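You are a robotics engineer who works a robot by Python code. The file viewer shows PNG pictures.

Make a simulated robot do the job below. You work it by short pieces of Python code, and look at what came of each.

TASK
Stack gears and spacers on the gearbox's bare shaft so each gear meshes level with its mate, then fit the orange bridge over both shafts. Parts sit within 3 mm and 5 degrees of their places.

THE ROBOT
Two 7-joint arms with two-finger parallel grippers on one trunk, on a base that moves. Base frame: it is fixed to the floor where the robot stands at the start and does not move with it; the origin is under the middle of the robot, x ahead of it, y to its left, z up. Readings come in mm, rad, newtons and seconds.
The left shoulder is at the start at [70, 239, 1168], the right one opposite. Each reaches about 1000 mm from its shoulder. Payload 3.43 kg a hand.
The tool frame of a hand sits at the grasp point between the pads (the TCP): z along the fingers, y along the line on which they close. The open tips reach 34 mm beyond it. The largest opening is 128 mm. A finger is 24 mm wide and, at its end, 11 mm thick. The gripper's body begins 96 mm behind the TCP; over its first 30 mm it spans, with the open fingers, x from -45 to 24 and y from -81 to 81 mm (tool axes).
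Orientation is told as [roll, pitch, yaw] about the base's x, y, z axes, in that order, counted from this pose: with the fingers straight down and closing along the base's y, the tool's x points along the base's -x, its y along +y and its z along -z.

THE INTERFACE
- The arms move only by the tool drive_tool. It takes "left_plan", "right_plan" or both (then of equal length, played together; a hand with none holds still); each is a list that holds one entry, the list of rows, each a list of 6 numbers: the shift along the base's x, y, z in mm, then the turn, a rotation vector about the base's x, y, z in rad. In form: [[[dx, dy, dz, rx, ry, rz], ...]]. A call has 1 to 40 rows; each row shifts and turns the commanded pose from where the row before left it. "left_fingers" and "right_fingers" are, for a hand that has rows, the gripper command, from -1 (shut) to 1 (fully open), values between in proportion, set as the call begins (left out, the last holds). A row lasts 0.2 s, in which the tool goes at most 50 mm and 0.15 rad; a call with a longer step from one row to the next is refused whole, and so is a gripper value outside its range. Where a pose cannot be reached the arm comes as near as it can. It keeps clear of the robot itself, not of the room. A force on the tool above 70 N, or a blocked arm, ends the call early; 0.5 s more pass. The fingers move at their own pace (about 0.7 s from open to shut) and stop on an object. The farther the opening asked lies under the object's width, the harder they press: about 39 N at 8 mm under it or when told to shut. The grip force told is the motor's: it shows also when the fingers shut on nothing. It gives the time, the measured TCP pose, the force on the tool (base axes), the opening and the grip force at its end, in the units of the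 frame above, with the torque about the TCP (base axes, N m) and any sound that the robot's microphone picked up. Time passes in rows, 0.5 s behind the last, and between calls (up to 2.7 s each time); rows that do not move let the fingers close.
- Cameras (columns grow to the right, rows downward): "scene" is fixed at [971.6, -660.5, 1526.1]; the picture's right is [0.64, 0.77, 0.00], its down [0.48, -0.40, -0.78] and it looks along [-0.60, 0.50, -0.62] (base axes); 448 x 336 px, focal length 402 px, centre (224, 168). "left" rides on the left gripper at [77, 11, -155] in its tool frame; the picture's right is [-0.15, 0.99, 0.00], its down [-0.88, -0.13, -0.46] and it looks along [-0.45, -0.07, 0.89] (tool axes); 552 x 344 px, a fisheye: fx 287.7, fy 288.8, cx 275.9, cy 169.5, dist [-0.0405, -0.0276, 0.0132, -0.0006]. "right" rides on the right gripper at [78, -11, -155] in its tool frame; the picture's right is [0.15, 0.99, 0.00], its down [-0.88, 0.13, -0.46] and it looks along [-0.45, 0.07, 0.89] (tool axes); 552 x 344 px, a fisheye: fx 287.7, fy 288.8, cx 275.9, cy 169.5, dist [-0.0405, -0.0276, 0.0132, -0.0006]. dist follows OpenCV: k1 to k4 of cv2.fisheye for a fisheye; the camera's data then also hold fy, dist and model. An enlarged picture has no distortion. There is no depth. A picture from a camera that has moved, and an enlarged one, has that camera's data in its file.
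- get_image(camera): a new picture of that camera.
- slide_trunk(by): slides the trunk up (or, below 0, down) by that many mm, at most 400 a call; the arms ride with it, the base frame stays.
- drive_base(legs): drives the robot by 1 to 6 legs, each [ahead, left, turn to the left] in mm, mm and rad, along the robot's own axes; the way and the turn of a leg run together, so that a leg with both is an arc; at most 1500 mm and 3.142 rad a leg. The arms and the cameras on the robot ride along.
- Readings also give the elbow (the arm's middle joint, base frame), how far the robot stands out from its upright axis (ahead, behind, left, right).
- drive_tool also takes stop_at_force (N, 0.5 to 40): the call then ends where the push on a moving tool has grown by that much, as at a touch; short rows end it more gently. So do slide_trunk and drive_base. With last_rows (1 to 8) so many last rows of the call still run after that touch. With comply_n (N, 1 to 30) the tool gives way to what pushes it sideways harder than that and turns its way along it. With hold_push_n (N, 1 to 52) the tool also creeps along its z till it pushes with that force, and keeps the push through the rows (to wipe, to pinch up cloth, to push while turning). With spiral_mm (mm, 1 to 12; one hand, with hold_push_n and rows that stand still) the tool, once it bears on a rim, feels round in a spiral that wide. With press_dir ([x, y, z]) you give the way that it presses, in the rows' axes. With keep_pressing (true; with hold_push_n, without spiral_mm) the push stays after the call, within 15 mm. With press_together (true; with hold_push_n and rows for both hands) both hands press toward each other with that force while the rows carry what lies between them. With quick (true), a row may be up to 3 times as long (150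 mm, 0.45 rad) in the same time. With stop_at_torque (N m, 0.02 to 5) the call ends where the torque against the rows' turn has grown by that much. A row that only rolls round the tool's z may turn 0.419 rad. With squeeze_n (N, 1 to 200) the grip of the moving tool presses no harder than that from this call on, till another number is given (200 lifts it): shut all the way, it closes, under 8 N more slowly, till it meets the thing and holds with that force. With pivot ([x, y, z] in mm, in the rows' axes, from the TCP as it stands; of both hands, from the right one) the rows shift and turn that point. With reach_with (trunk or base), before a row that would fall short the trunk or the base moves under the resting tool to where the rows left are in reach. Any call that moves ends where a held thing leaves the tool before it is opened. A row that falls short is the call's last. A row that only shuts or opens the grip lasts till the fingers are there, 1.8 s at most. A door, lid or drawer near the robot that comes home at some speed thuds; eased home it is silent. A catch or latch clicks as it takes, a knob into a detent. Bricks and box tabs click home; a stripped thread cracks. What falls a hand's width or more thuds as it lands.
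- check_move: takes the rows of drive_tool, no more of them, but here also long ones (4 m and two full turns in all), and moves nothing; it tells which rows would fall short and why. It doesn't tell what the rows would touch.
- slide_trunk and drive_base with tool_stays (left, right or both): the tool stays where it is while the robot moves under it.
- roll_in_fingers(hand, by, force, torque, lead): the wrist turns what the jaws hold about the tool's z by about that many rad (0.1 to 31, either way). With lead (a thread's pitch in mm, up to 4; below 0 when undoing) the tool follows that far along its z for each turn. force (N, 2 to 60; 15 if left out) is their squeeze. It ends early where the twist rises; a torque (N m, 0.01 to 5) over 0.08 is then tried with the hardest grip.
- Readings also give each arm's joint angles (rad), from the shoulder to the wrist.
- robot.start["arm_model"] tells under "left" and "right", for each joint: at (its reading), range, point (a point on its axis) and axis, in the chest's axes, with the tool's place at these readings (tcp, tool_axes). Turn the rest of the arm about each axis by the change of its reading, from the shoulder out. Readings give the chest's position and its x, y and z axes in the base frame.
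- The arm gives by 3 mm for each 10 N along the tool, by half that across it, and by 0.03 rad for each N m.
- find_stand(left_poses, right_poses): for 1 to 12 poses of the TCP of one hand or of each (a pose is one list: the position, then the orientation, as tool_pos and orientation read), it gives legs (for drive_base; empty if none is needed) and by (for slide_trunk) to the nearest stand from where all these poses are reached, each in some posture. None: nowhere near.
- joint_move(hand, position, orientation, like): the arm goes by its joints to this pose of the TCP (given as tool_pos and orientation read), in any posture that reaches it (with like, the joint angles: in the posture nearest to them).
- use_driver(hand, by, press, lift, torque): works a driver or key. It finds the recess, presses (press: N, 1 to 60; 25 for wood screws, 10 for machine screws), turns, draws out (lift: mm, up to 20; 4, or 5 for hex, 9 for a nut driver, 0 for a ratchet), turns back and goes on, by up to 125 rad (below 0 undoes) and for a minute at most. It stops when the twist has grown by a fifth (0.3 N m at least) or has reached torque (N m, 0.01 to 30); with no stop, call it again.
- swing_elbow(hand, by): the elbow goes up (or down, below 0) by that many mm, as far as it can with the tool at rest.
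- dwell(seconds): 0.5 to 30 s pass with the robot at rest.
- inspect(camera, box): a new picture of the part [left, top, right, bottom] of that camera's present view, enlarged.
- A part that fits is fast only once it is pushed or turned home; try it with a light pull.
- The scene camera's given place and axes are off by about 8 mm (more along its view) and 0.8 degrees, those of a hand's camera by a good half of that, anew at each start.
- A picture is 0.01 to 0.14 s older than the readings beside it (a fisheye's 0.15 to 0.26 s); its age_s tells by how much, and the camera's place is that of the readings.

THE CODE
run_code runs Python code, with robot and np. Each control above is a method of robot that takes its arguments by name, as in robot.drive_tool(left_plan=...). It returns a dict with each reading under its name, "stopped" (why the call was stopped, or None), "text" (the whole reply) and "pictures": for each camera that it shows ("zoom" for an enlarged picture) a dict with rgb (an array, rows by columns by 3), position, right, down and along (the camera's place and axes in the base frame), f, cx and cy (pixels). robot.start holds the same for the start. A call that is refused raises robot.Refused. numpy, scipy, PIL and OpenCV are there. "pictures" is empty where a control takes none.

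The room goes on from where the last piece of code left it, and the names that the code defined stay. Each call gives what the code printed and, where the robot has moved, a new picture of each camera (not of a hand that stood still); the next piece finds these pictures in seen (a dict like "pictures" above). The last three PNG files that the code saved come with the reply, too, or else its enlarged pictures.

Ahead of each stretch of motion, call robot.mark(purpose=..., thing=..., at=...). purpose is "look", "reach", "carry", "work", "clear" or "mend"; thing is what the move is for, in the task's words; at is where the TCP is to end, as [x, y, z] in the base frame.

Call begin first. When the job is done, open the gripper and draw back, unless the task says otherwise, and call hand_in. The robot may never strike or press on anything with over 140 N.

Request:
begin()

```text
The code runs in /workdir/runs/start0.
time: 0.0
left_tool_pos: [522.0, 34.6, 1177.1]
left_orientation: [0.001, 0.001, 0.002]
left_force: [-0.2, 0.3, -0.6]
left_wrist_torque: [-0.05, 0.03, 0.01]
left_width: 128.0
left_grip_force: 0.1
left_joint angles: [1.901, 0.342, -1.33, 1.735, -1.194, 1.85, -1.656]
left_elbow: [459.1, 353.7, 1310.4]
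right_tool_pos: [346.6, -390.0, 1257.7]
right_orientation: [0.0, 0.001, 0.0]
right_force: [0.5, -0.3, 0.2]
right_wrist_torque: [0.0, -0.02, 0.02]
right_width: 128.1
right_grip_force: 0.1
right_joint angles: [0.002, 2.096, 0.646, 2.08, -0.785, 1.782, -2.365]
right_elbow: [94.5, -597.9, 1398.5]
trunk travel left (down, up): [-648.0, 292.0]
robot x, y, heading: [0.1, 1.1, 0.001]
stands out: [571.0, 299.0, 422.0, 689.0]
chest position: [3.7, -1.6, 1167.2]
chest axes: [[1.0, 0.0, -0.0031], [0.0, 1.0, 0.0013], [0.0031, -0.0013, 1.0]]
at 0 s; pictures: scene, right, left
```

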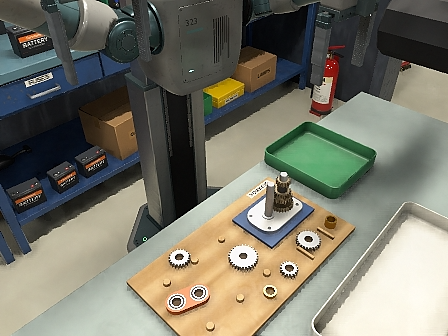

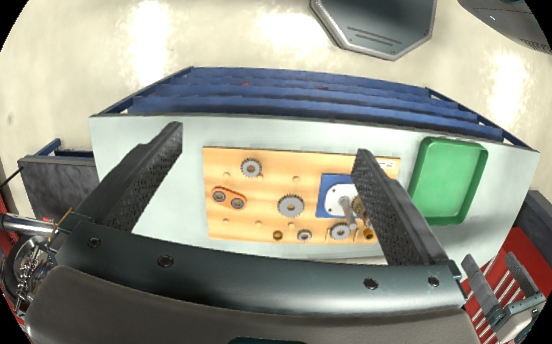

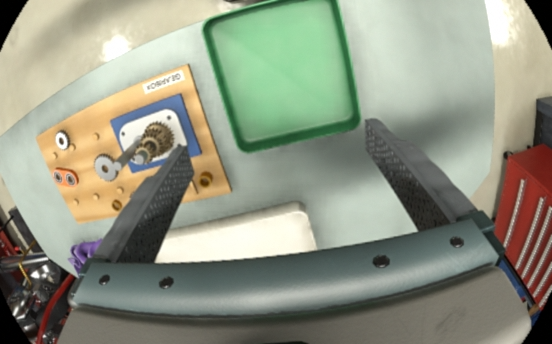

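```python
from PIL import Image
import cv2, json
print(robot.start.keys())
for k,p in robot.start['pictures'].items():
    print(k,{a:(b if a!='rgb' else b.shape) for a,b in p.items()})
def sv(p,name,s=1):
    im=Image.fromarray(np.asarray(p['rgb']).astype(np.uint8))
    if s!=1: im=im.resize((int(im.width*s),int(im.height*s)),Image.LANCZOS)
    im.save(name)
Z={}
def zoom(cam,box,name,s=2):
    r=robot.inspect(camera=cam,box=box)
    p=r['pictures']['zoom']; Z[name]=p
    sv(p,name+'.png',s)
    return p
p=zoom('scene',[120,160,360,336],'s_all')
print({a:(b if a!='rgb' else b.shape) for a,b in p.items()})
p=zoom('scene',[235,165,335,245],'s_box')
p=zoom('left',[100,90,220,190],'l_box')
```

```text
dict_keys(['stopped', 'text', 'time', 'left_tool_pos', 'left_orientation', 'left_force', 'left_wrist_torque', 'left_width', 'left_grip_force', 'left_joint angles', 'left_elbow', 'right_tool_pos', 'right_orientation', 'right_force', 'right_wrist_torque', 'right_width', 'right_grip_force', 'right_joint angles', 'right_elbow', 'trunk travel left (down, up)', 'robot x, y, heading', 'stands out', 'chest position', 'chest axes', 'pictures', 'arm_model'])
scene {'position': array([ 971.6, -660.5, 1526.1]), 'right': array([0.644, 0.765, 0.   ]), 'down': array([ 0.4767, -0.4013, -0.7821]), 'along': array([-0.5983,  0.5037, -0.6231]), 'f': 402.2, 'cx': 224.0, 'cy': 168.0, 'age_s': 0.015, 'rgb': (336, 448, 3)}
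right {'position': array([ 270.4, -403.4, 1411.5]), 'right': array([-0.1456,  0.9893,  0.0014]), 'down': array([0.8807, 0.1289, 0.4558]), 'along': array([ 0.4508,  0.0676, -0.89  ]), 'f': 287.7, 'cx': 275.9, 'cy': 169.5, 'fy': 288.8, 'dist': array([-0.0405, -0.0276,  0.0132, -0.0006]), 'model': 'fisheye', 'age_s': 0.248, 'rgb': (344, 552, 3)}
left {'position': array([ 442. ,   47.5, 1332.7]), 'right': array([1.448e-01, 9.894e-01, 2.000e-04]), 'down': array([ 0.8812, -0.129 ,  0.4547]), 'along': array([ 0.45  , -0.0657, -0.8906]), 'f': 287.7, 'cx': 275.9, 'cy': 169.5, 'fy': 288.8, 'dist': array([-0.0405, -0.0276,  0.0132, -0.0006]), 'model': 'fisheye', 'age_s': 0.213, 'rgb': (344, 552, 3)}
{'position': array([ 971.6, -660.5, 1526.1]), 'right': array([0.644, 0.765, 0.   ]), 'down': array([ 0.4767, -0.4013, -0.7821]), 'along': array([-0.5983,  0.5037, -0.6231]), 'f': 750.8, 'cx': 194.1, 'cy': 22.4, 'age_s': 0.015, 'rgb': (336, 448, 3)}
at 0 s; pictures: s_all.png, s_box.png, l_box.png
```

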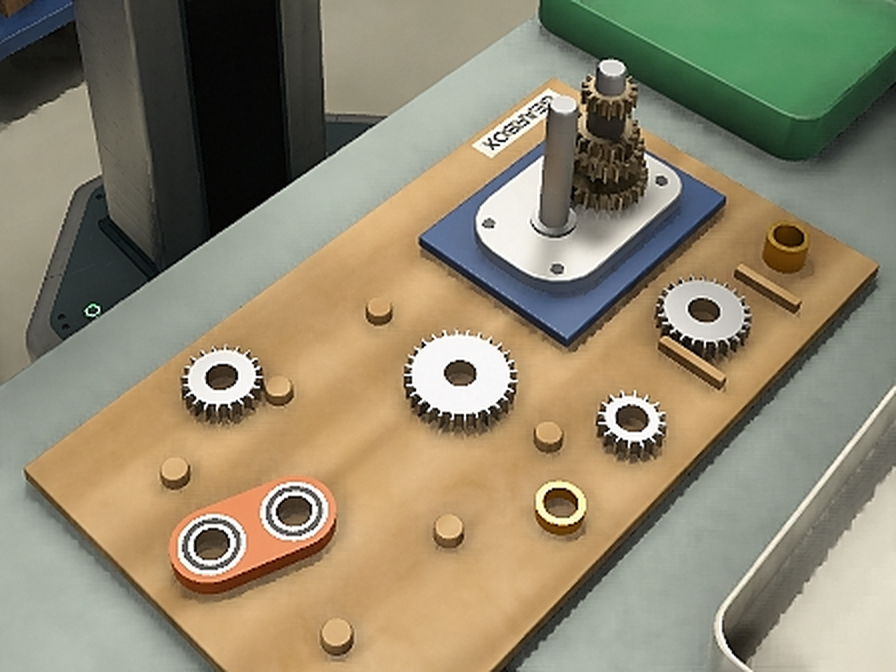

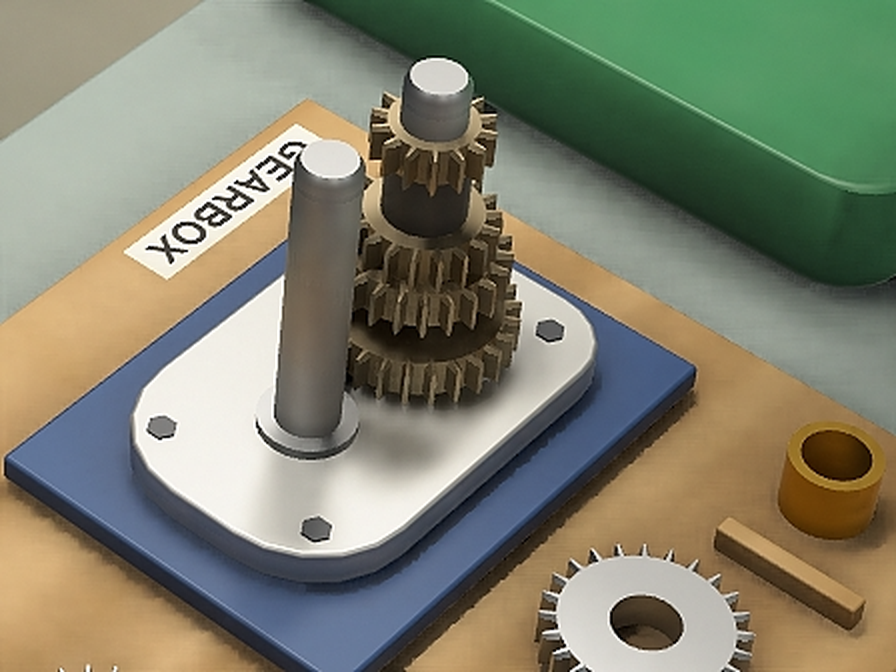

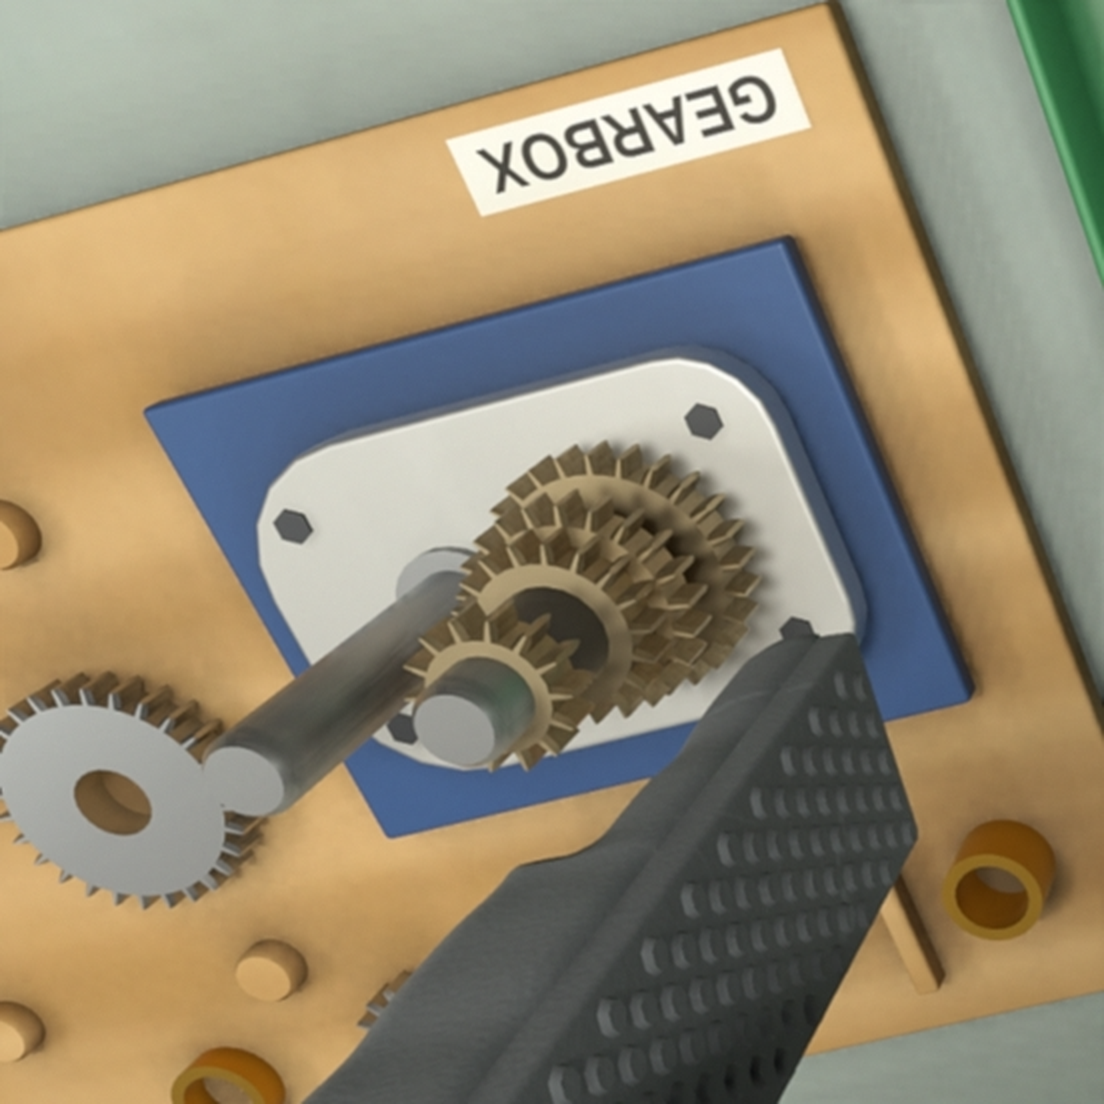

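```python
p=zoom('scene',[250,166,325,222],'s_box2')
p=zoom('right',[195,140,300,245],'r_a')
p=zoom('right',[280,150,385,255],'r_b')
print({a:(b if a!='rgb' else b.shape) for a,b in p.items()})
print(robot.start['arm_model'])
```

```text
{'position': array([ 270.4, -403.4, 1411.5]), 'right': array([-0.1456,  0.9893,  0.0014]), 'down': array([0.8807, 0.1289, 0.4558]), 'along': array([ 0.4508,  0.0676, -0.89  ]), 'f': 1371.2, 'cx': -19.9, 'cy': 101.9, 'age_s': 0.248, 'rgb': (552, 552, 3)}
{'left': {'at': [1.90119, 0.34191, -1.33046, 1.73416, -1.1945, 1.85022, -1.65632], 'range': [[-1.15192, 2.96706], [-0.40143, 2.56563], [-2.56563, 2.56563], [0.03491, 2.51327], [-2.86234, 2.86234], [-2.00713, 2.00713], [-3.00197, 3.00197]], 'point': [[66.4, 164.9, 0.3], [66.4, 241.0, 0.2], [180.8, 284.2, 39.8], [455.2, 355.0, 143.1], [494.0, 257.8, 184.7], [512.7, 38.8, 248.4], [513.0, 38.7, 193.4]], 'axis': [[0.0, -1.0, 0.0013], [-0.3274, 0.0013, 0.9449], [-0.8902, -0.3357, -0.308], [0.3934, -0.2254, -0.8913], [-0.0819, 0.957, -0.2782], [0.9962, 0.0869, 0.0055], [-0.0056, 0.0019, 1.0]], 'slides': [False, False, False, False, False, False, False], 'tcp': [514.0, 38.3, 12.4], 'tool_axes': [[-1.0, -0.0014, -0.0056], [-0.0014, 1.0, -0.0019], [0.0056, -0.0019, -1.0]]}, 'right': {'at': [0.00157, 2.09666, 0.64542, 2.08078, -0.78557, 1.78111, -2.36422], 'range': [[-1.15192, 2.96706], [-0.40143, 2.56563], [-2.56563, 2.56563], [0.03491, 2.51327], [-2.86234, 2.86234], [-2.00713, 2.00713], [-3.00197, 3.00197]], 'point': [[66.4, -161.7, 0.8], [66.4, -237.9, 0.9], [66.1, -348.9, 65.5], [91.4, -598.2, 233.5], [179.0, -544.1, 278.9], [338.3, -387.1, 327.3], [338.6, -387.2, 272.3]], 'axis': [[0.0, -1.0, 0.0013], [-1.0, 0.0, -0.0046], [-0.0023, -0.8642, 0.5031], [-0.6048, 0.4019, 0.6876], [0.6962, 0.686,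 0.2115], [-0.701, 0.7131, -0.0051], [0.0056, -0.0017, -1.0]], 'slides': [False, False, False, False, False, False, False], 'tcp': [339.7, -387.5, 91.3], 'tool_axes': [[-1.0, 0.0005, -0.0056], [0.0005, 1.0, -0.0017], [0.0056, -0.0017, -1.0]]}}
at 0 s; pictures: s_box2.png, r_a.png, r_b.png
```

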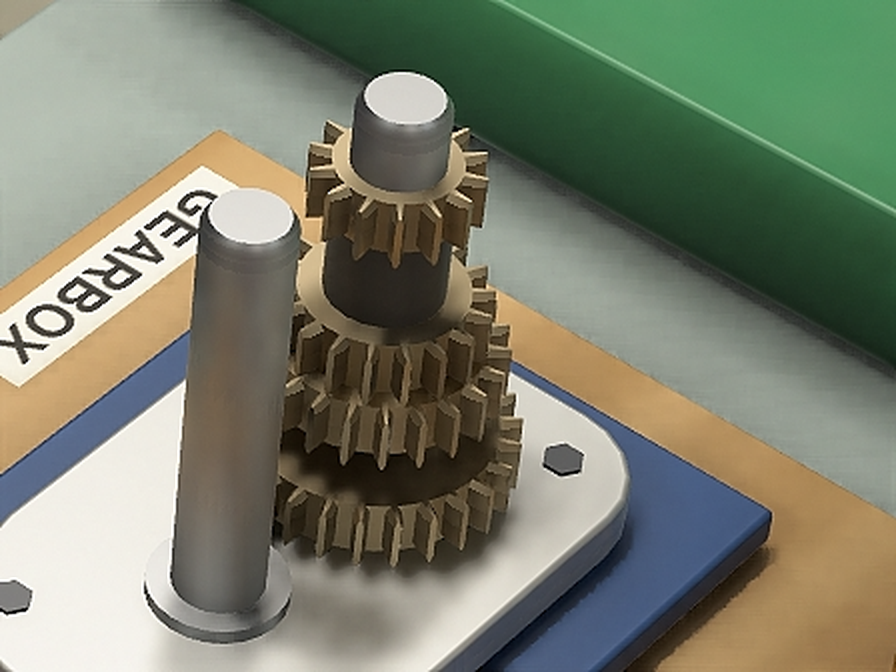

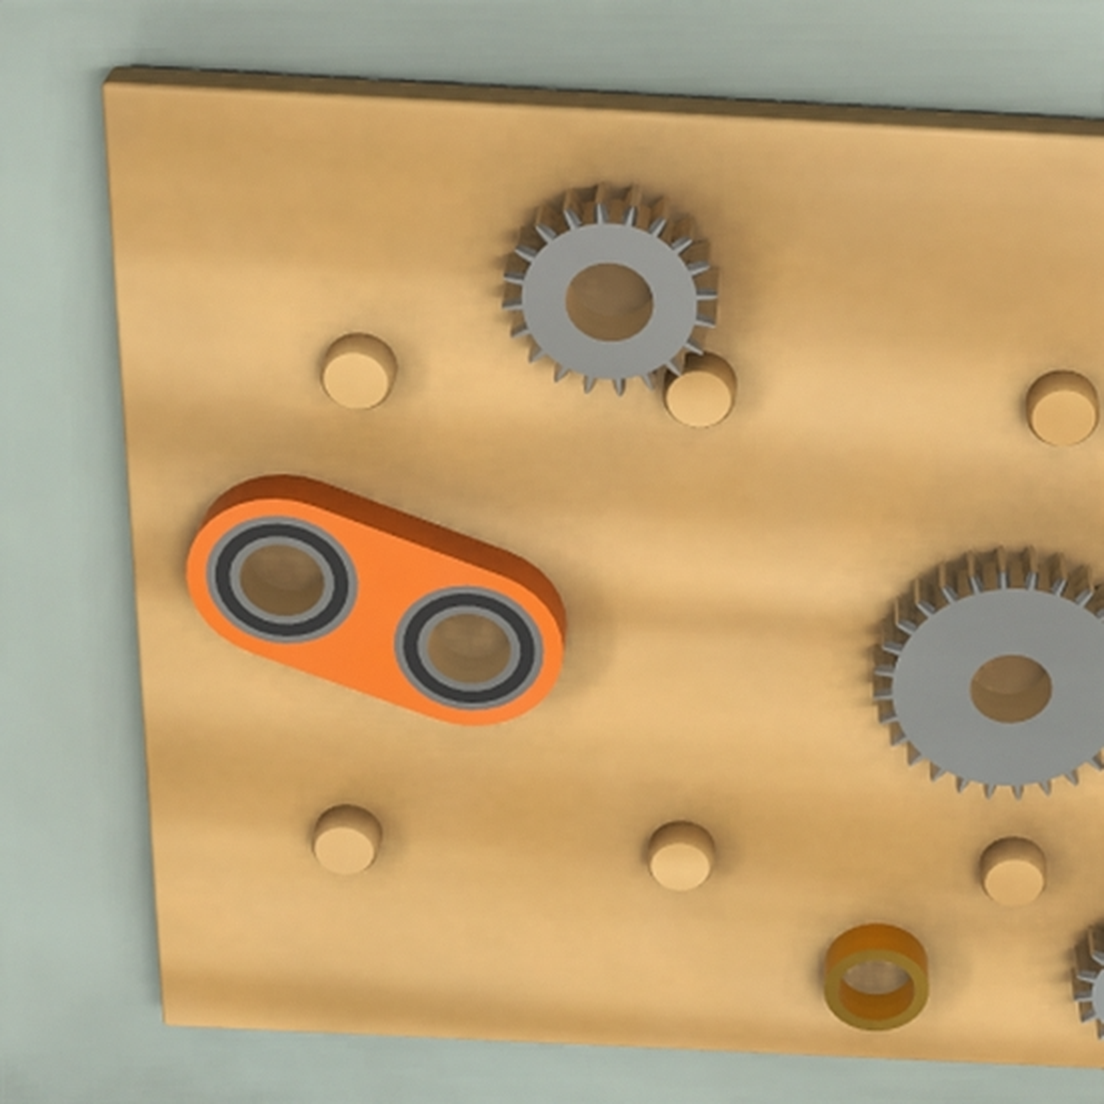

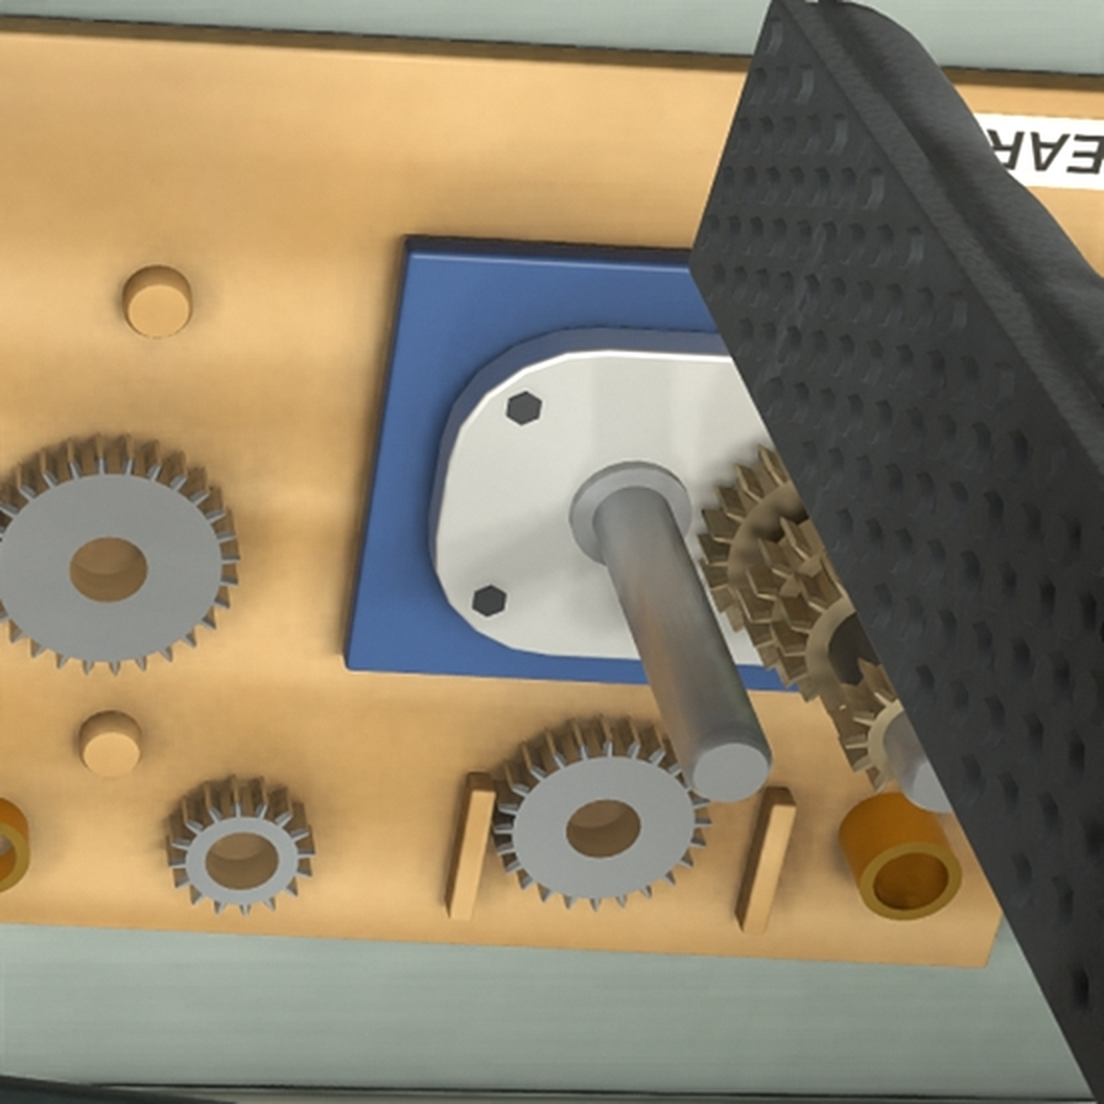

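```python
def ray(p,u,v,s=2):
    u=(u+0.5)/s-0.5; v=(v+0.5)/s-0.5
    d=np.array(p['right'])*(u-p['cx'])/p['f']+np.array(p['down'])*(v-p['cy'])/p.get('fy',p['f'])+np.array(p['along'])
    return np.array(p['position'],float), d/np.linalg.norm(d)
def tri(rs):
    A=np.zeros((3,3));b=np.zeros(3)
    for o,d in rs:
        M=np.eye(3)-np.outer(d,d);A+=M;b+=M@o
    X=np.linalg.solve(A,b)
    return X,[round(float(np.linalg.norm((np.eye(3)-np.outer(d,d))@(X-o))),1) for o,d in rs]
obs={
'shaftA':[('s_box2',251,216),('r_b',728,771),('l_box',242,780)],
'shaftB':[('s_box2',405,97),('l_box',452,729)],
'boltNR':[('s_box',162,427),('r_b',524,408),('l_box',293,526)],
'boltFR':[('s_box',316,528),('r_b',489,600),('l_box',404,727)],
'boltFL':[('s_box',550,330),('l_box',798,633)],
'blueNR':[('s_box',5,461),('r_b',410,252),('l_box',145,412)],
'blueFL':[('s_box',696,371),('l_box',968,700)],
'G28':[('s_all',460,373),('r_b',108,569),('l_box',113,802)],
'G24':[('s_all',703,310),('r_b',603,828)],
'G16':[('s_all',631,418),('r_b',242,860)],
'G20':[('s_all',221,377),('r_a',609,301)],
'Sshort':[('s_all',560,500),('r_a',876,989)],
'Stall':[('s_box',837,453),('r_b',910,880),('l_box',992,896)],
'br1':[('s_all',211,543),('r_a',281,579)],
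'br2':[('s_all',294,510),('r_a',469,648)],
'peg1':[('s_all',175,470),('r_a',356,377)],
'peg2':[('s_all',548,433),('r_a',1013,877),('l_box',266,974)],
'boardNR':[('s_all',24,470),('r_a',104,84)],
}
R0={}
for k,o in obs.items():
    X,e=tri([ray(Z[n],u,v) for n,u,v in o]); R0[k]=X
    print(k,X.round(1),e)
```

```text
shaftA [ 572.2 -207.  1004.4] [5.2, 6.4, 3.7]
shaftB [ 565.1 -159.8 1006.1] [0.8, 0.8]
boltNR [ 549.3 -235.4  917.6] [4.9, 6.4, 3.6]
boltFR [ 598.7 -230.7  917.5] [5.3, 6.8, 3.7]
boltFL [ 586.9 -130.2  918.9] [1.2, 1.2]
blueNR [ 523.  -264.5  904.9] [4.5, 5.8, 3.3]
blueFL [ 613.5 -101.7  906. ] [1.5, 1.5]
G28 [ 610.5 -313.4  906.9] [5.1, 6.1, 2.8]
G24 [ 665.7 -189.   912.4] [5.5, 5.5]
G16 [ 688.2 -269.8  911. ] [5.6, 5.6]
G20 [ 532.6 -409.4  909.1] [4.5, 4.5]
Sshort [ 697.8 -330.2  909. ] [6.1, 6.1]
Stall [ 663.9 -111.8  913.9] [6.2, 8.5, 4.9]
br1 [ 608.  -469.1  907.5] [5.2, 5.2]
br2 [ 619.3 -429.   908. ] [5.3, 5.3]
peg1 [ 560.4 -457.6  902.9] [5.0, 5.0]
peg2 [ 664.3 -302.6  901.3] [5.7, 6.9, 3.1]
boardNR [ 506.7 -511.8  895.2] [4.4, 4.4]
at 0 s; pictures: none, as the robot has not moved
```

```python
from scipy.spatial.transform import Rotation as Rot
from scipy.optimize import least_squares
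from scipy.ndimage import map_coordinates, gaussian_filter
def camR(p):
    M=np.array([p['right'],p['down'],p['along']],float).T
    U,S,Vt=np.linalg.svd(M); return U@Vt
# first BA with manual points
cams=['scene','right','left']
def camof(n): return {'s':'scene','r':'right','l':'left'}[n[0]]
def projc(p,X,c=None):
    R=camR(p); o=np.array(p['position'],float)
    if c is not None:
        o=o+R@c[:3]; R=R@Rot.from_rotvec(c[3:6]).as_matrix()
    q=(np.asarray(X,float)-o)@R
    if p.get('model')=='fisheye':
        r=np.hypot(q[...,0],q[...,1]); th=np.arctan2(r,q[...,2]); k=p['dist']
        td=th*(1+k[0]*th**2+k[1]*th**4+k[2]*th**6+k[3]*th**8)
        return np.stack([p['cx']+p['f']*td*q[...,0]/r,p['cy']+p['fy']*td*q[...,1]/r],-1)
    return np.stack([p['cx']+p['f']*q[...,0]/q[...,2],p['cy']+p.get('fy',p['f'])*q[...,1]/q[...,2]],-1)
keys=list(obs)
sig={'scene':[6,6,10,.01,.01,.01],'right':[3,3,4,.006,.006,.006],'left':[3,3,4,.006,.006,.006]}
def res(x):
    C={c:x[6*i:6*i+6] for i,c in enumerate(cams)}
    r=[C[c]/np.array(sig[c]) for c in cams]
    for i,k in enumerate(keys):
        X=x[18+3*i:21+3*i]
        for n,u,v in obs[k]:
            r.append((projc(Z[n],X,C[camof(n)])-np.array([u+.5,v+.5])/2)/0.6)
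    return np.concatenate(r)
x0=np.concatenate([np.zeros(18)]+[R0[k] for k in keys])
s=least_squares(res,x0)
CAL={c:s.x[6*i:6*i+6] for i,c in enumerate(cams)}
print(s.cost,{c:CAL[c].round(4) for c in cams})
P={k:s.x[18+3*i:21+3*i] for i,k in enumerate(keys)}
for k in keys: print(k,P[k].round(1))
print(np.linalg.norm(P['br1']-P['br2']),np.linalg.norm(P['shaftA']-P['shaftB']))
def rect(p,c,X,half,res_=0.1,z=None):
    # top view: picture right = +y, down = +x
    g=np.arange(-half,half+1e-6,res_)
    YY,XX=np.meshgrid(g,g)
    W=np.stack([X[0]+XX,X[1]+YY,np.full_like(XX,X[2] if z is None else z)],-1)
    uv=projc(p,W,c)-0.5
    return cv2.remap(np.asarray(p['rgb']).astype(np.uint8),uv[...,0].astype(np.float32),uv[...,1].astype(np.float32),cv2.INTER_CUBIC)
ims=[rect(Z[n],CAL['right'],P[k],35,0.125) for k,n in [('G16','r_b'),('G20','r_a'),('G24','r_b')]]
def zoomat(cam,X,name,half=46,full=None,save=False):
    if full is None: full=robot.get_image(camera=cam)['pictures'][cam]
    u,v=projc(full,X,CAL[cam]); H,W=full['rgb'].shape[:2]
    hw,hh=(half,half) if cam!='scene' else (half,half*0.75)
    u=min(max(u,hw),W-hw); v=min(max(v,hh),H-hh)
    r=robot.inspect(camera=cam,box=[int(round(u-hw)),int(round(v-hh)),int(round(u+hw)),int(round(v+hh))])
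    p=r['pictures']['zoom'];Z[name]=p
    if save: sv(p,name+'.png',2)
    return p
zoomat('right',P['G28'],'r_G28')
ims.append(rect(Z['r_G28'],CAL['right'],P['G28'],35,0.125))
Image.fromarray(np.vstack([np.hstack(ims[:2]),np.hstack(ims[2:])])).save('gears.png')
```

```text
7.887224281472679 {'scene': array([-1.5347e+00,  2.0485e+00, -3.6565e+00, -4.3000e-03,  5.0000e-04,
        1.0400e-02]), 'right': array([ 2.4714e+00, -8.9060e-01, -3.2536e+00,  1.7000e-03,  5.5000e-03,
       -9.9000e-03]), 'left': array([-1.2687e+00,  1.2945e+00,  3.2326e+00, -2.3000e-03,  3.4000e-03,
        5.0000e-03])}
shaftA [ 572.8 -204.5 1000. ]
shaftB [ 568.6 -162.4 1000.3]
boltNR [ 550.1 -233.5  912.1]
boltFR [ 599.7 -228.7  912.1]
boltFL [ 590.8 -132.8  911.9]
blueNR [ 523.6 -262.9  899.2]
blueFL [ 617.8 -104.1  898.6]
G28 [ 612.  -312.   901.4]
G24 [ 666.7 -182.4  901.2]
G16 [ 689.6 -265.1  901. ]
G20 [ 532.6 -408.3  901.5]
Sshort [ 699.4 -327.1  899.8]
Stall [ 665.3 -109.   908.1]
br1 [ 609.  -468.8  900.9]
br2 [ 620.3 -428.   900.7]
peg1 [ 560.9 -457.5  896.1]
peg2 [ 666.2 -301.2  895.7]
boardNR [ 506.8 -512.5  889.2]
42.304806903020165 42.29329255432403
at 0 s; pictures: gears.png
```

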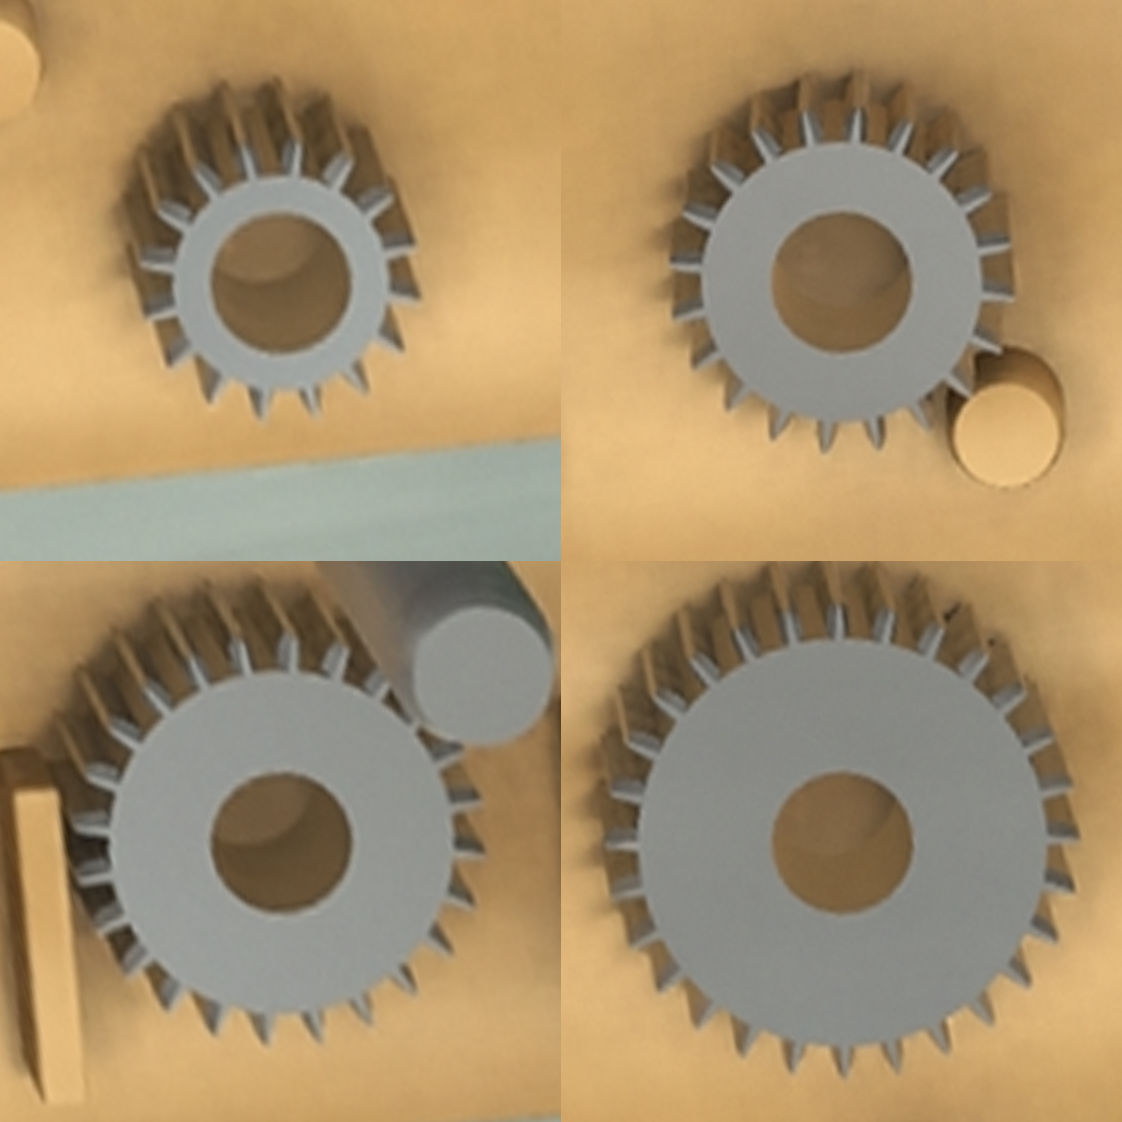

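```python
def backz(p,c,uv,z):
    R=camR(p); o=np.array(p['position'],float)
    if c is not None:
        o=o+R@c[:3]; R=R@Rot.from_rotvec(c[3:6]).as_matrix()
    uv=np.asarray(uv,float)
    d=np.stack([(uv[...,0]-p['cx'])/p['f'],(uv[...,1]-p['cy'])/p.get('fy',p['f']),np.ones_like(uv[...,0])],-1)@R.T
    return o+d*((z-o[2])/d[...,2])[...,None]
def fitcirc(p,c,X,r,w=1.5,angs=None,iters=2,thr=0.0):
    X=np.array(X,float); im=gaussian_filter(np.asarray(p['rgb'],float),(0.7,0.7,0))
    a=np.radians(np.arange(0,360,3.)) if angs is None else np.radians(angs)
    for it in range(iters):
        t=np.arange(-w,w+1e-6,0.03)
        W=np.stack([X[0]+np.outer(np.cos(a),r+t),X[1]+np.outer(np.sin(a),r+t),np.full((len(a),len(t)),X[2])],-1)
        uv=projc(p,W,c)-0.5
        pr=np.stack([map_coordinates(im[...,k],[uv[...,1],uv[...,0]],order=3,mode='nearest') for k in range(3)],-1)
        g=np.linalg.norm(np.gradient(pr,axis=1),axis=-1)
        j=g[:,2:-2].argmax(1)+2; pts=W[np.arange(len(a)),j,:2]; gm=g[np.arange(len(a)),j]
        ok=gm>thr*np.median(gm)
        f=lambda q:np.hypot(*(pts[ok]-q[:2]).T)-q[2]
        s=least_squares(f,[X[0],X[1],r],loss='soft_l1',f_scale=0.1)
        s=least_squares(f,s.x,loss='cauchy',f_scale=0.06)
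        X[:2]=s.x[:2]; r=s.x[2]; w=min(w,0.6)
    e=f(s.x)
    return X,r,float(np.mean(abs(e)<0.15)),pts
def tile(p,c,X,r,half=16,res_=0.125,lab=''):
    im=rect(p,c,X,half,res_).copy(); n=im.shape[0]//2
    for a in np.radians(np.arange(0,360,10)):
        for rr in np.atleast_1d(r):
            cv2.circle(im,(int(round(n+rr*np.sin(a)/res_)),int(round(n+rr*np.cos(a)/res_))),1,(255,0,0),-1)
    cv2.putText(im,lab,(2,14),0,0.5,(0,0,255),1)
    return im
def mont(ims,name,nc=5):
    ims=list(ims)
    while len(ims)%nc: ims.append(np.zeros_like(ims[0]))
    Image.fromarray(np.vstack([np.hstack(ims[i:i+nc]) for i in range(0,len(ims),nc)])).save(name)
RAD={'shaftA':7,'shaftB':7,'G16':8.75,'G20':8.75,'G24':8.75,'G28':8.75,'Sshort':8.75,'Stall':8.75,'br1':13.6,'br2':13.6,'peg1':6.5,'peg2':6.5}
for k,uv in [('peg3',(698,398)),('peg4',(1062,415)),('peg5',(344,845)),('peg6',(679,862))]:
    P[k]=backz(Z['r_a'],CAL['right'],np.array(uv)/2,896); RAD[k]=6.5
P['boltNL']=backz(Z['l_box'],CAL['left'],np.array([704,421])/2,912)
for k in ['boltNR','boltFR','boltFL','boltNL']: RAD[k]=3.7
OB=[] # view, cam, key, pic, uv, angular radius
def measure(cam,view,ks,w=1.2,name=None,half=None):
    full=robot.get_image(camera=cam)['pictures'][cam]; ims=[]
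    for k in ks:
        p=zoomat(cam,P[k],f'{view}_{k}',half=half or (46 if cam!='scene' else 37),full=full)
        X,r,q,pts=fitcirc(p,CAL[cam],P[k],RAD[k],w)
        print(view,k,X.round(2),round(r,2),round(q,2))
        OB[:]=[o for o in OB if not(o['view']==view and o['k']==k)]
        OB.append(dict(view=view,cam=cam,k=k,p=p,uv=projc(p,X,CAL[cam]),ar=r/abs(X[2]-(np.array(p['position'])+camR(p)@CAL[cam][:3])[2]),q=q))
        ims.append(tile(p,CAL[cam],X,r,lab=k))
    mont(ims,(name or view)+'.png')
measure('scene','s0',[k for k in RAD if k!='boltNL'])
measure('right','r0',[k for k in RAD if k not in('boltNL','boltFL','shaftB')])
measure('left','l0',[k for k in RAD if k not in('boltFR','boltFL','G16','G24')])
```

```text
s0 shaftA [ 572.61 -204.26 1000.04] 7.04 0.92
s0 shaftB [ 568.74 -162.51 1000.33] 7.07 0.98
s0 G16 [ 689.77 -265.6   901.02] 8.78 1.0
s0 G20 [ 532.3  -408.07  901.54] 8.79 1.0
s0 G24 [ 666.84 -182.71  901.18] 8.8 1.0
s0 G28 [ 611.92 -312.2   901.43] 8.78 0.99
s0 Sshort [ 700.38 -327.89  899.81] 8.76 1.0
s0 Stall [ 665.55 -109.43  908.11] 8.82 0.99
s0 br1 [ 609.33 -468.93  900.86] 13.97 0.99
s0 br2 [ 620.32 -428.35  900.66] 13.97 0.98
s0 peg1 [ 559.58 -456.89  896.1 ] 6.55 1.0
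s0 peg2 [ 665.62 -300.56  895.67] 6.54 1.0
s0 peg3 [ 554.26 -387.51  896.  ] 6.58 0.32
s0 peg4 [ 545.6  -311.86  896.  ] 6.5 1.0
s0 peg5 [ 680.13 -450.66  896.  ] 6.53 1.0
s0 peg6 [ 672.98 -375.71  896.  ] 6.53 1.0
s0 boltNR [ 550.07 -233.68  912.13] 3.93 0.48
s0 boltFR [ 600.03 -229.03  912.07] 3.95 0.59
s0 boltFL [ 590.7  -133.07  911.9 ] 4.01 0.53
r0 shaftA [ 573.31 -203.93 1000.04] 7.05 0.84
r0 G16 [ 690.15 -265.05  901.02] 8.79 1.0
r0 G20 [ 532.8  -408.29  901.54] 8.81 1.0
r0 G24 [ 666.98 -182.15  901.18] 8.79 1.0
r0 G28 [ 612.15 -311.86  901.43] 8.81 1.0
r0 Sshort [ 699.86 -326.9   899.81] 8.79 0.78
r0 Stall [ 665.7  -108.84  908.11] 8.8 0.97
r0 br1 [ 609.28 -468.72  900.86] 13.98 1.0
r0 br2 [ 620.4  -428.15  900.66] 13.98 1.0
r0 peg1 [ 561.78 -457.42  896.1 ] 6.53 1.0
r0 peg2 [ 667.67 -300.71  895.67] 6.52 0.95
r0 peg3 [ 555.04 -387.48  896.  ] 6.5 1.0
r0 peg4 [ 547.56 -312.47  896.  ] 6.47 0.91
r0 peg5 [ 681.93 -450.87  896.  ] 6.51 0.97
r0 peg6 [ 674.71 -375.78  896.  ] 6.54 1.0
r0 boltNR [ 550.12 -233.64  912.13] 3.84 0.59
r0 boltFR [ 599.99 -228.72  912.07] 3.87 0.62
l0 shaftA [ 572.92 -204.34 1000.04] 7.05 0.79
l0 shaftB [ 568.67 -162.18 1000.33] 7.02 0.82
l0 G20 [ 532.52 -408.79  901.54] 8.66 0.98
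l0 G28 [ 611.88 -312.23  901.43] 8.76 1.0
l0 Sshort [ 699.78 -326.75  899.81] 8.8 0.94
l0 Stall [ 665.57 -109.27  908.11] 8.8 1.0
l0 br1 [ 609.16 -468.94  900.86] 13.89 0.99
l0 br2 [ 620.27 -428.45  900.66] 13.91 1.0
l0 peg1 [ 560.99 -459.37  896.1 ] 6.44 0.91
l0 peg2 [ 667.09 -302.54  895.67] 6.55 0.93
l0 peg3 [ 554.24 -389.38  896.  ] 6.6 0.93
l0 peg4 [ 547.1  -314.17  896.  ] 6.59 0.78
l0 peg5 [ 681.47 -452.37  896.  ] 6.45 0.93
l0 peg6 [ 674.23 -377.46  896.  ] 6.59 0.87
l0 boltNR [ 550.03 -233.63  912.13] 3.84 0.58
l0 boltNL [ 540.78 -137.88  912.  ] 3.76 0.59
at 0 s; pictures: s0.png, r0.png, l0.png
```

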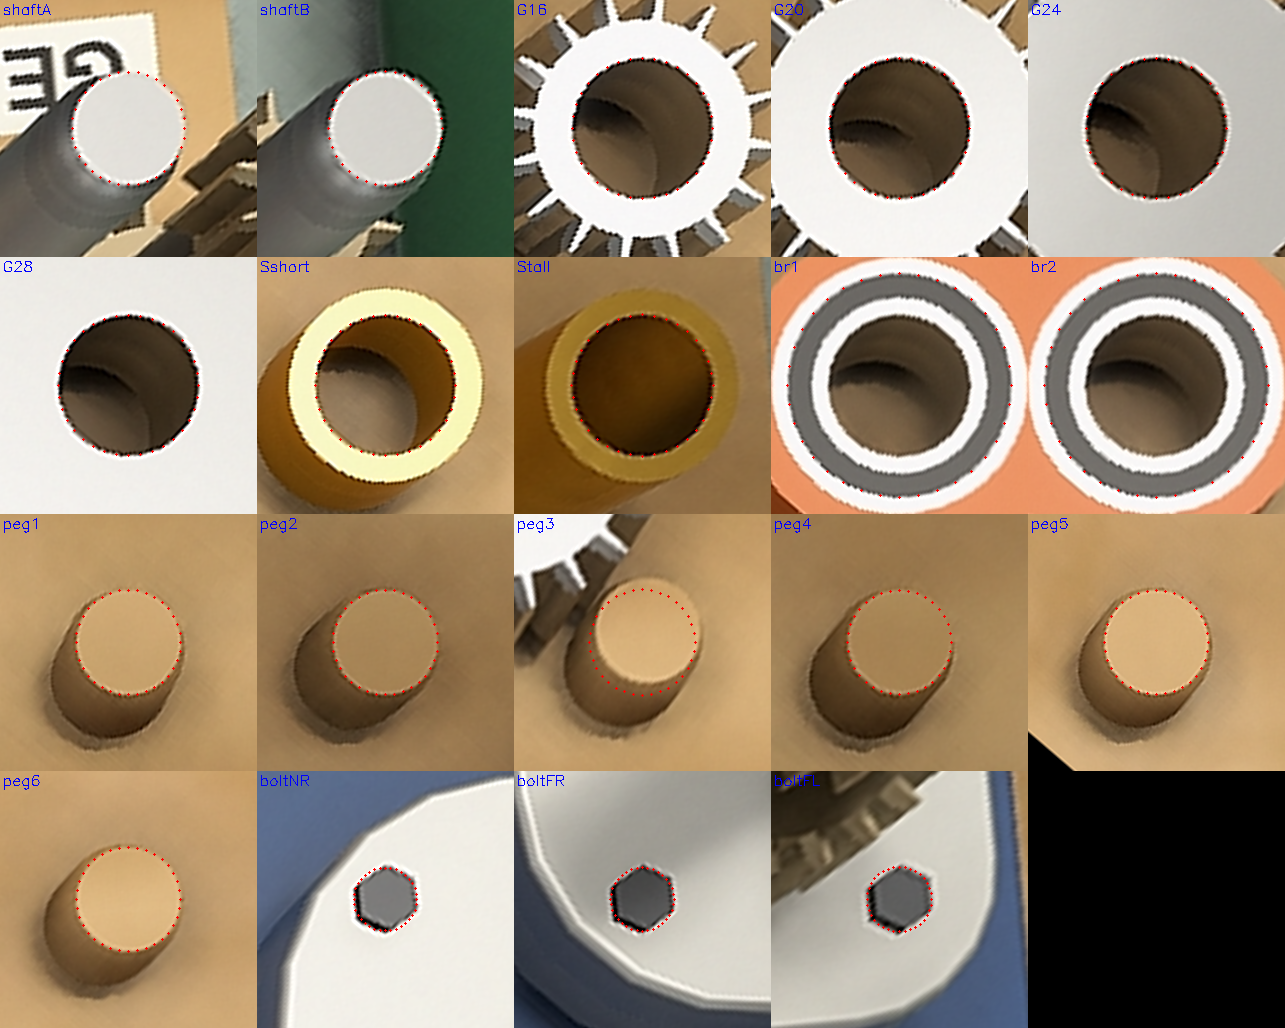

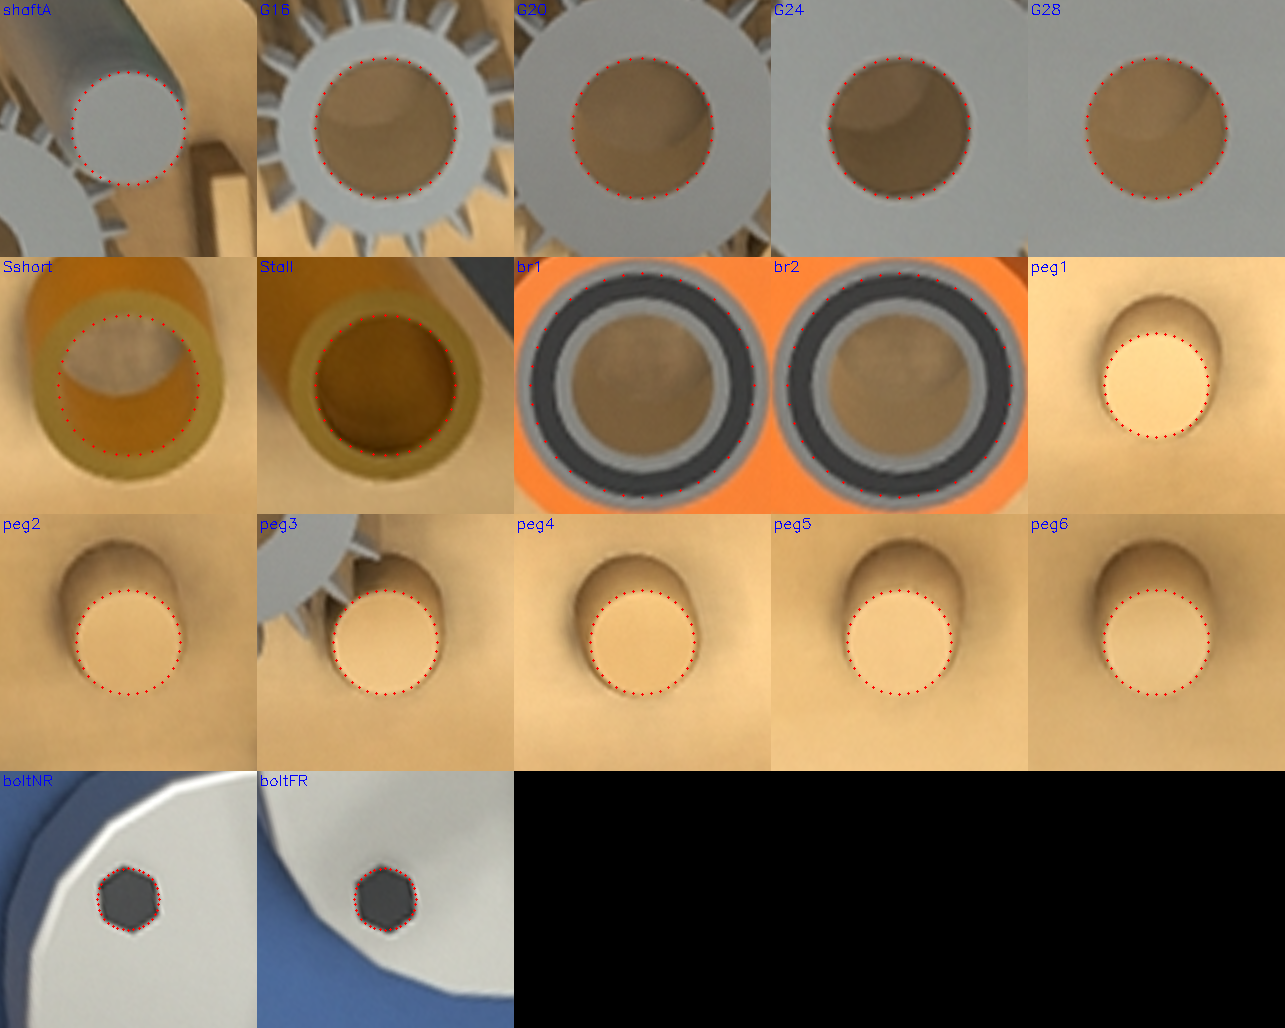

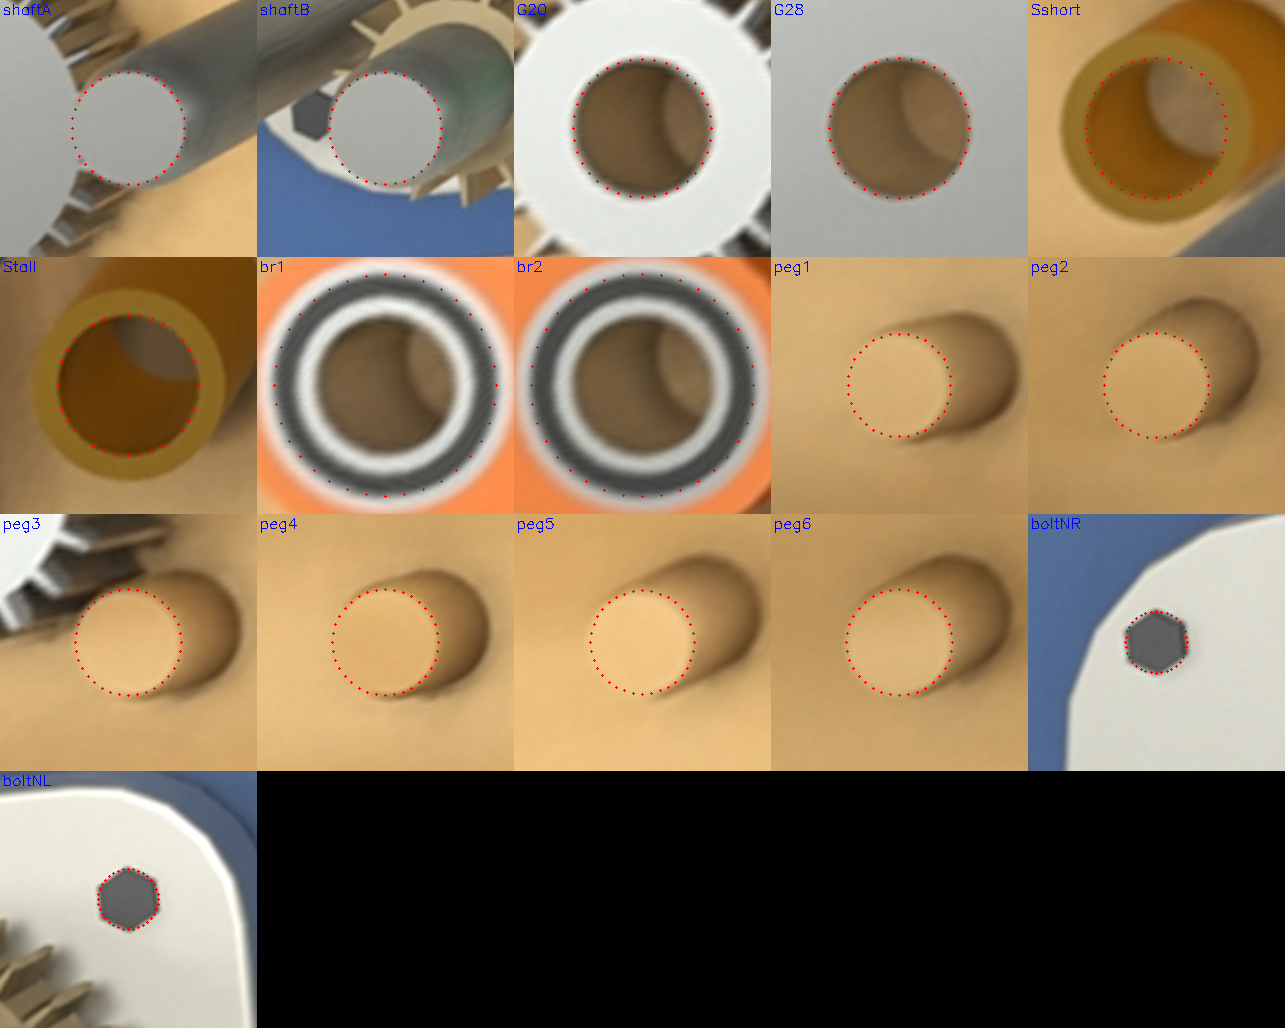

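```python
OB[:]=[o for o in OB if not(o['view']=='s0' and o['k']=='peg3')]
GROUPS=[['G16','G20','G24','G28'],['peg%d'%i for i in range(1,7)],['shaftA','shaftB'],['br1','br2'],['boltNR','boltFR','boltFL','boltNL']]
VC={}
def BA(verbose=True,sv_=(0.15,0.0007)):
    ks=sorted({o['k'] for o in OB}); vs=sorted({o['view'] for o in OB if o['cam']!='scene'})
    def unpack(x):
        C={c:x[6*i:6*i+6] for i,c in enumerate(cams)}
        X={k:x[18+3*i:21+3*i] for i,k in enumerate(ks)}; n=18+3*len(ks)
        V={v:x[n+6*i:n+6*i+6] for i,v in enumerate(vs)}
        return C,X,V
    def ores(o,C,X,V):
        d=np.linalg.norm(X[o['k']]-o['p']['position']); sg=(0.04+0.00008*d)*(2.5 if o['k'].startswith('bolt') else 1)
        return (projc(o['p'],X[o['k']],C[o['cam']]+V.get(o['view'],0))-o['uv'])*d/o['p']['f']/sg
    def res(x):
        C,X,V=unpack(x)
        r=[C[c]/np.array(sig[c]) for c in cams]+[V[v]/np.array([sv_[0]]*3+[sv_[1]]*3) for v in vs]
        r+=[ores(o,C,X,V) for o in OB]
        for g in GROUPS:
            z=np.array([X[k][2] for k in g if k in X]); r.append((z-z.mean())/0.05)
        return np.concatenate(r)
    x0=np.concatenate([CAL[c] for c in cams]+[P[k] for k in ks]+[VC.get(v,np.zeros(6)) for v in vs])
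    s=least_squares(res,x0,x_scale='jac',loss='soft_l1',f_scale=2.5)
    C,X,V=unpack(s.x); CAL.update(C);P.update(X);VC.update(V)
    sd=np.sqrt(np.diag(np.linalg.inv(s.jac.T@s.jac))); Cs,Xs,_=unpack(sd)
    print('cost',s.cost,len(s.fun)-len(x0))
    if verbose:
        for c in cams: print(c,C[c].round(4).tolist(),Cs[c].round(4).tolist())
        for k in ks: print(k,X[k].round(2),Xs[k].round(1))
        for v in vs: print(v,V[v].round(4).tolist())
    for o in OB:
        e=ores(o,C,X,V)
        if np.linalg.norm(e)>3: print('  out',o['view'],o['k'],e.round(1))
BA()
ps=Z['s_box2']
def overlay(p,c,circs,name,s=3):
    im=np.array(Image.fromarray(np.asarray(p['rgb']).astype(np.uint8)).resize((p['rgb'].shape[1]*s,p['rgb'].shape[0]*s),Image.LANCZOS))
    for X,r,col in circs:
        a=np.radians(np.arange(0,360,3.))
        W=np.stack([X[0]+r*np.cos(a),X[1]+r*np.sin(a),0*a+X[2]],-1)
        for u,v in projc(p,W,c)*s-0.5: cv2.circle(im,(int(round(u)),int(round(v))),1,col,-1)
    Image.fromarray(im).save(name); return im
A=P['shaftA'].copy();B=P['shaftB'].copy()
def atz(X,z): return np.array([X[0],X[1],z])
# cylinder unwrap of the brass stack
def unwrap(p,c,X,r,z0,z1,a0=-130,a1=40,res_=0.125):
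    a=np.radians(np.arange(a0,a1,0.4)); z=np.arange(z1,z0,-res_)
    AA,ZZ=np.meshgrid(a,z)
    uv=projc(p,np.stack([X[0]+r*np.cos(AA),X[1]+r*np.sin(AA),ZZ],-1),c)-0.5
    return cv2.remap(np.asarray(p['rgb']).astype(np.uint8),uv[...,0].astype(np.float32),uv[...,1].astype(np.float32),cv2.INTER_CUBIC)
z0=A[2]-86
_=overlay(ps,CAL['scene'],[(atz(A,z0),12,(255,0,0)),(atz(A,z0),8,(255,0,0)),(atz(B,z0+12),23.4,(0,255,0)),(atz(B,z0+35),19.4,(0,255,255)),(atz(B,z0+47),15.4,(255,0,255)),(atz(B,z0+72),11.4,(0,0,255))],'ov.png')
```

```text
cost 12.878632527409401 60
scene [-0.102, -0.3602, -6.9403, -0.0091, 0.0002, 0.0078] [3.3094, 3.4873, 5.5999, 0.0013, 0.0029, 0.0023]
right [2.5737, -1.7127, -2.2465, -0.0027, 0.0038, -0.0099] [2.6135, 2.3346, 2.9228, 0.0011, 0.002, 0.0033]
left [-1.5326, 1.7698, 3.1403, -0.006, 0.0058, 0.005] [2.7796, 2.3375, 2.751, 0.001, 0.0019, 0.0033]
G16 [ 692.86 -265.56  900.86] [3.1 2.4 4.1]
G20 [ 535.17 -408.85  900.87] [2.5 2.7 4.1]
G24 [ 669.73 -182.52  900.86] [3.  2.3 4.1]
G28 [ 614.73 -312.39  900.87] [2.7 2.4 4.1]
Sshort [ 703.23 -327.46  898.88] [3.1 2.6 4.1]
Stall [ 668.41 -109.12  907.8 ] [3.  2.4 4.1]
boltFL [ 593.32 -132.98  911.28] [2.7 2.3 4. ]
boltFR [ 602.67 -228.99  911.29] [2.7 2.3 4. ]
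boltNL [ 543.26 -137.86  911.28] [2.5 2.2 4. ]
boltNR [ 552.65 -233.89  911.28] [2.5 2.2 4. ]
br1 [ 612.14 -469.51  899.96] [2.8 3.  4.1]
br2 [ 623.2  -428.82  899.96] [2.8 2.8 4.1]
peg1 [ 563.43 -458.    896.73] [2.6 2.9 4.1]
peg2 [ 669.33 -301.49  896.74] [3.  2.4 4.1]
peg3 [ 556.63 -388.1   896.74] [2.6 2.6 4.1]
peg4 [ 549.37 -313.13  896.72] [2.5 2.4 4.1]
peg5 [ 683.91 -451.44  896.71] [3.1 3.  4.1]
peg6 [ 676.63 -376.5   896.75] [3.  2.7 4.1]
shaftA [ 575.08 -204.39  999.89] [2.6 2.2 3.6]
shaftB [ 570.9  -162.36  999.89] [2.6 2.2 3.6]
l0 [-0.0038, 0.0043, 0.0042, -0.0001, 0.0001, 0.0001]
r0 [0.0061, -0.0042, -0.0031, -0.0, 0.0, -0.0001]
at 0 s; pictures: ov.png
```

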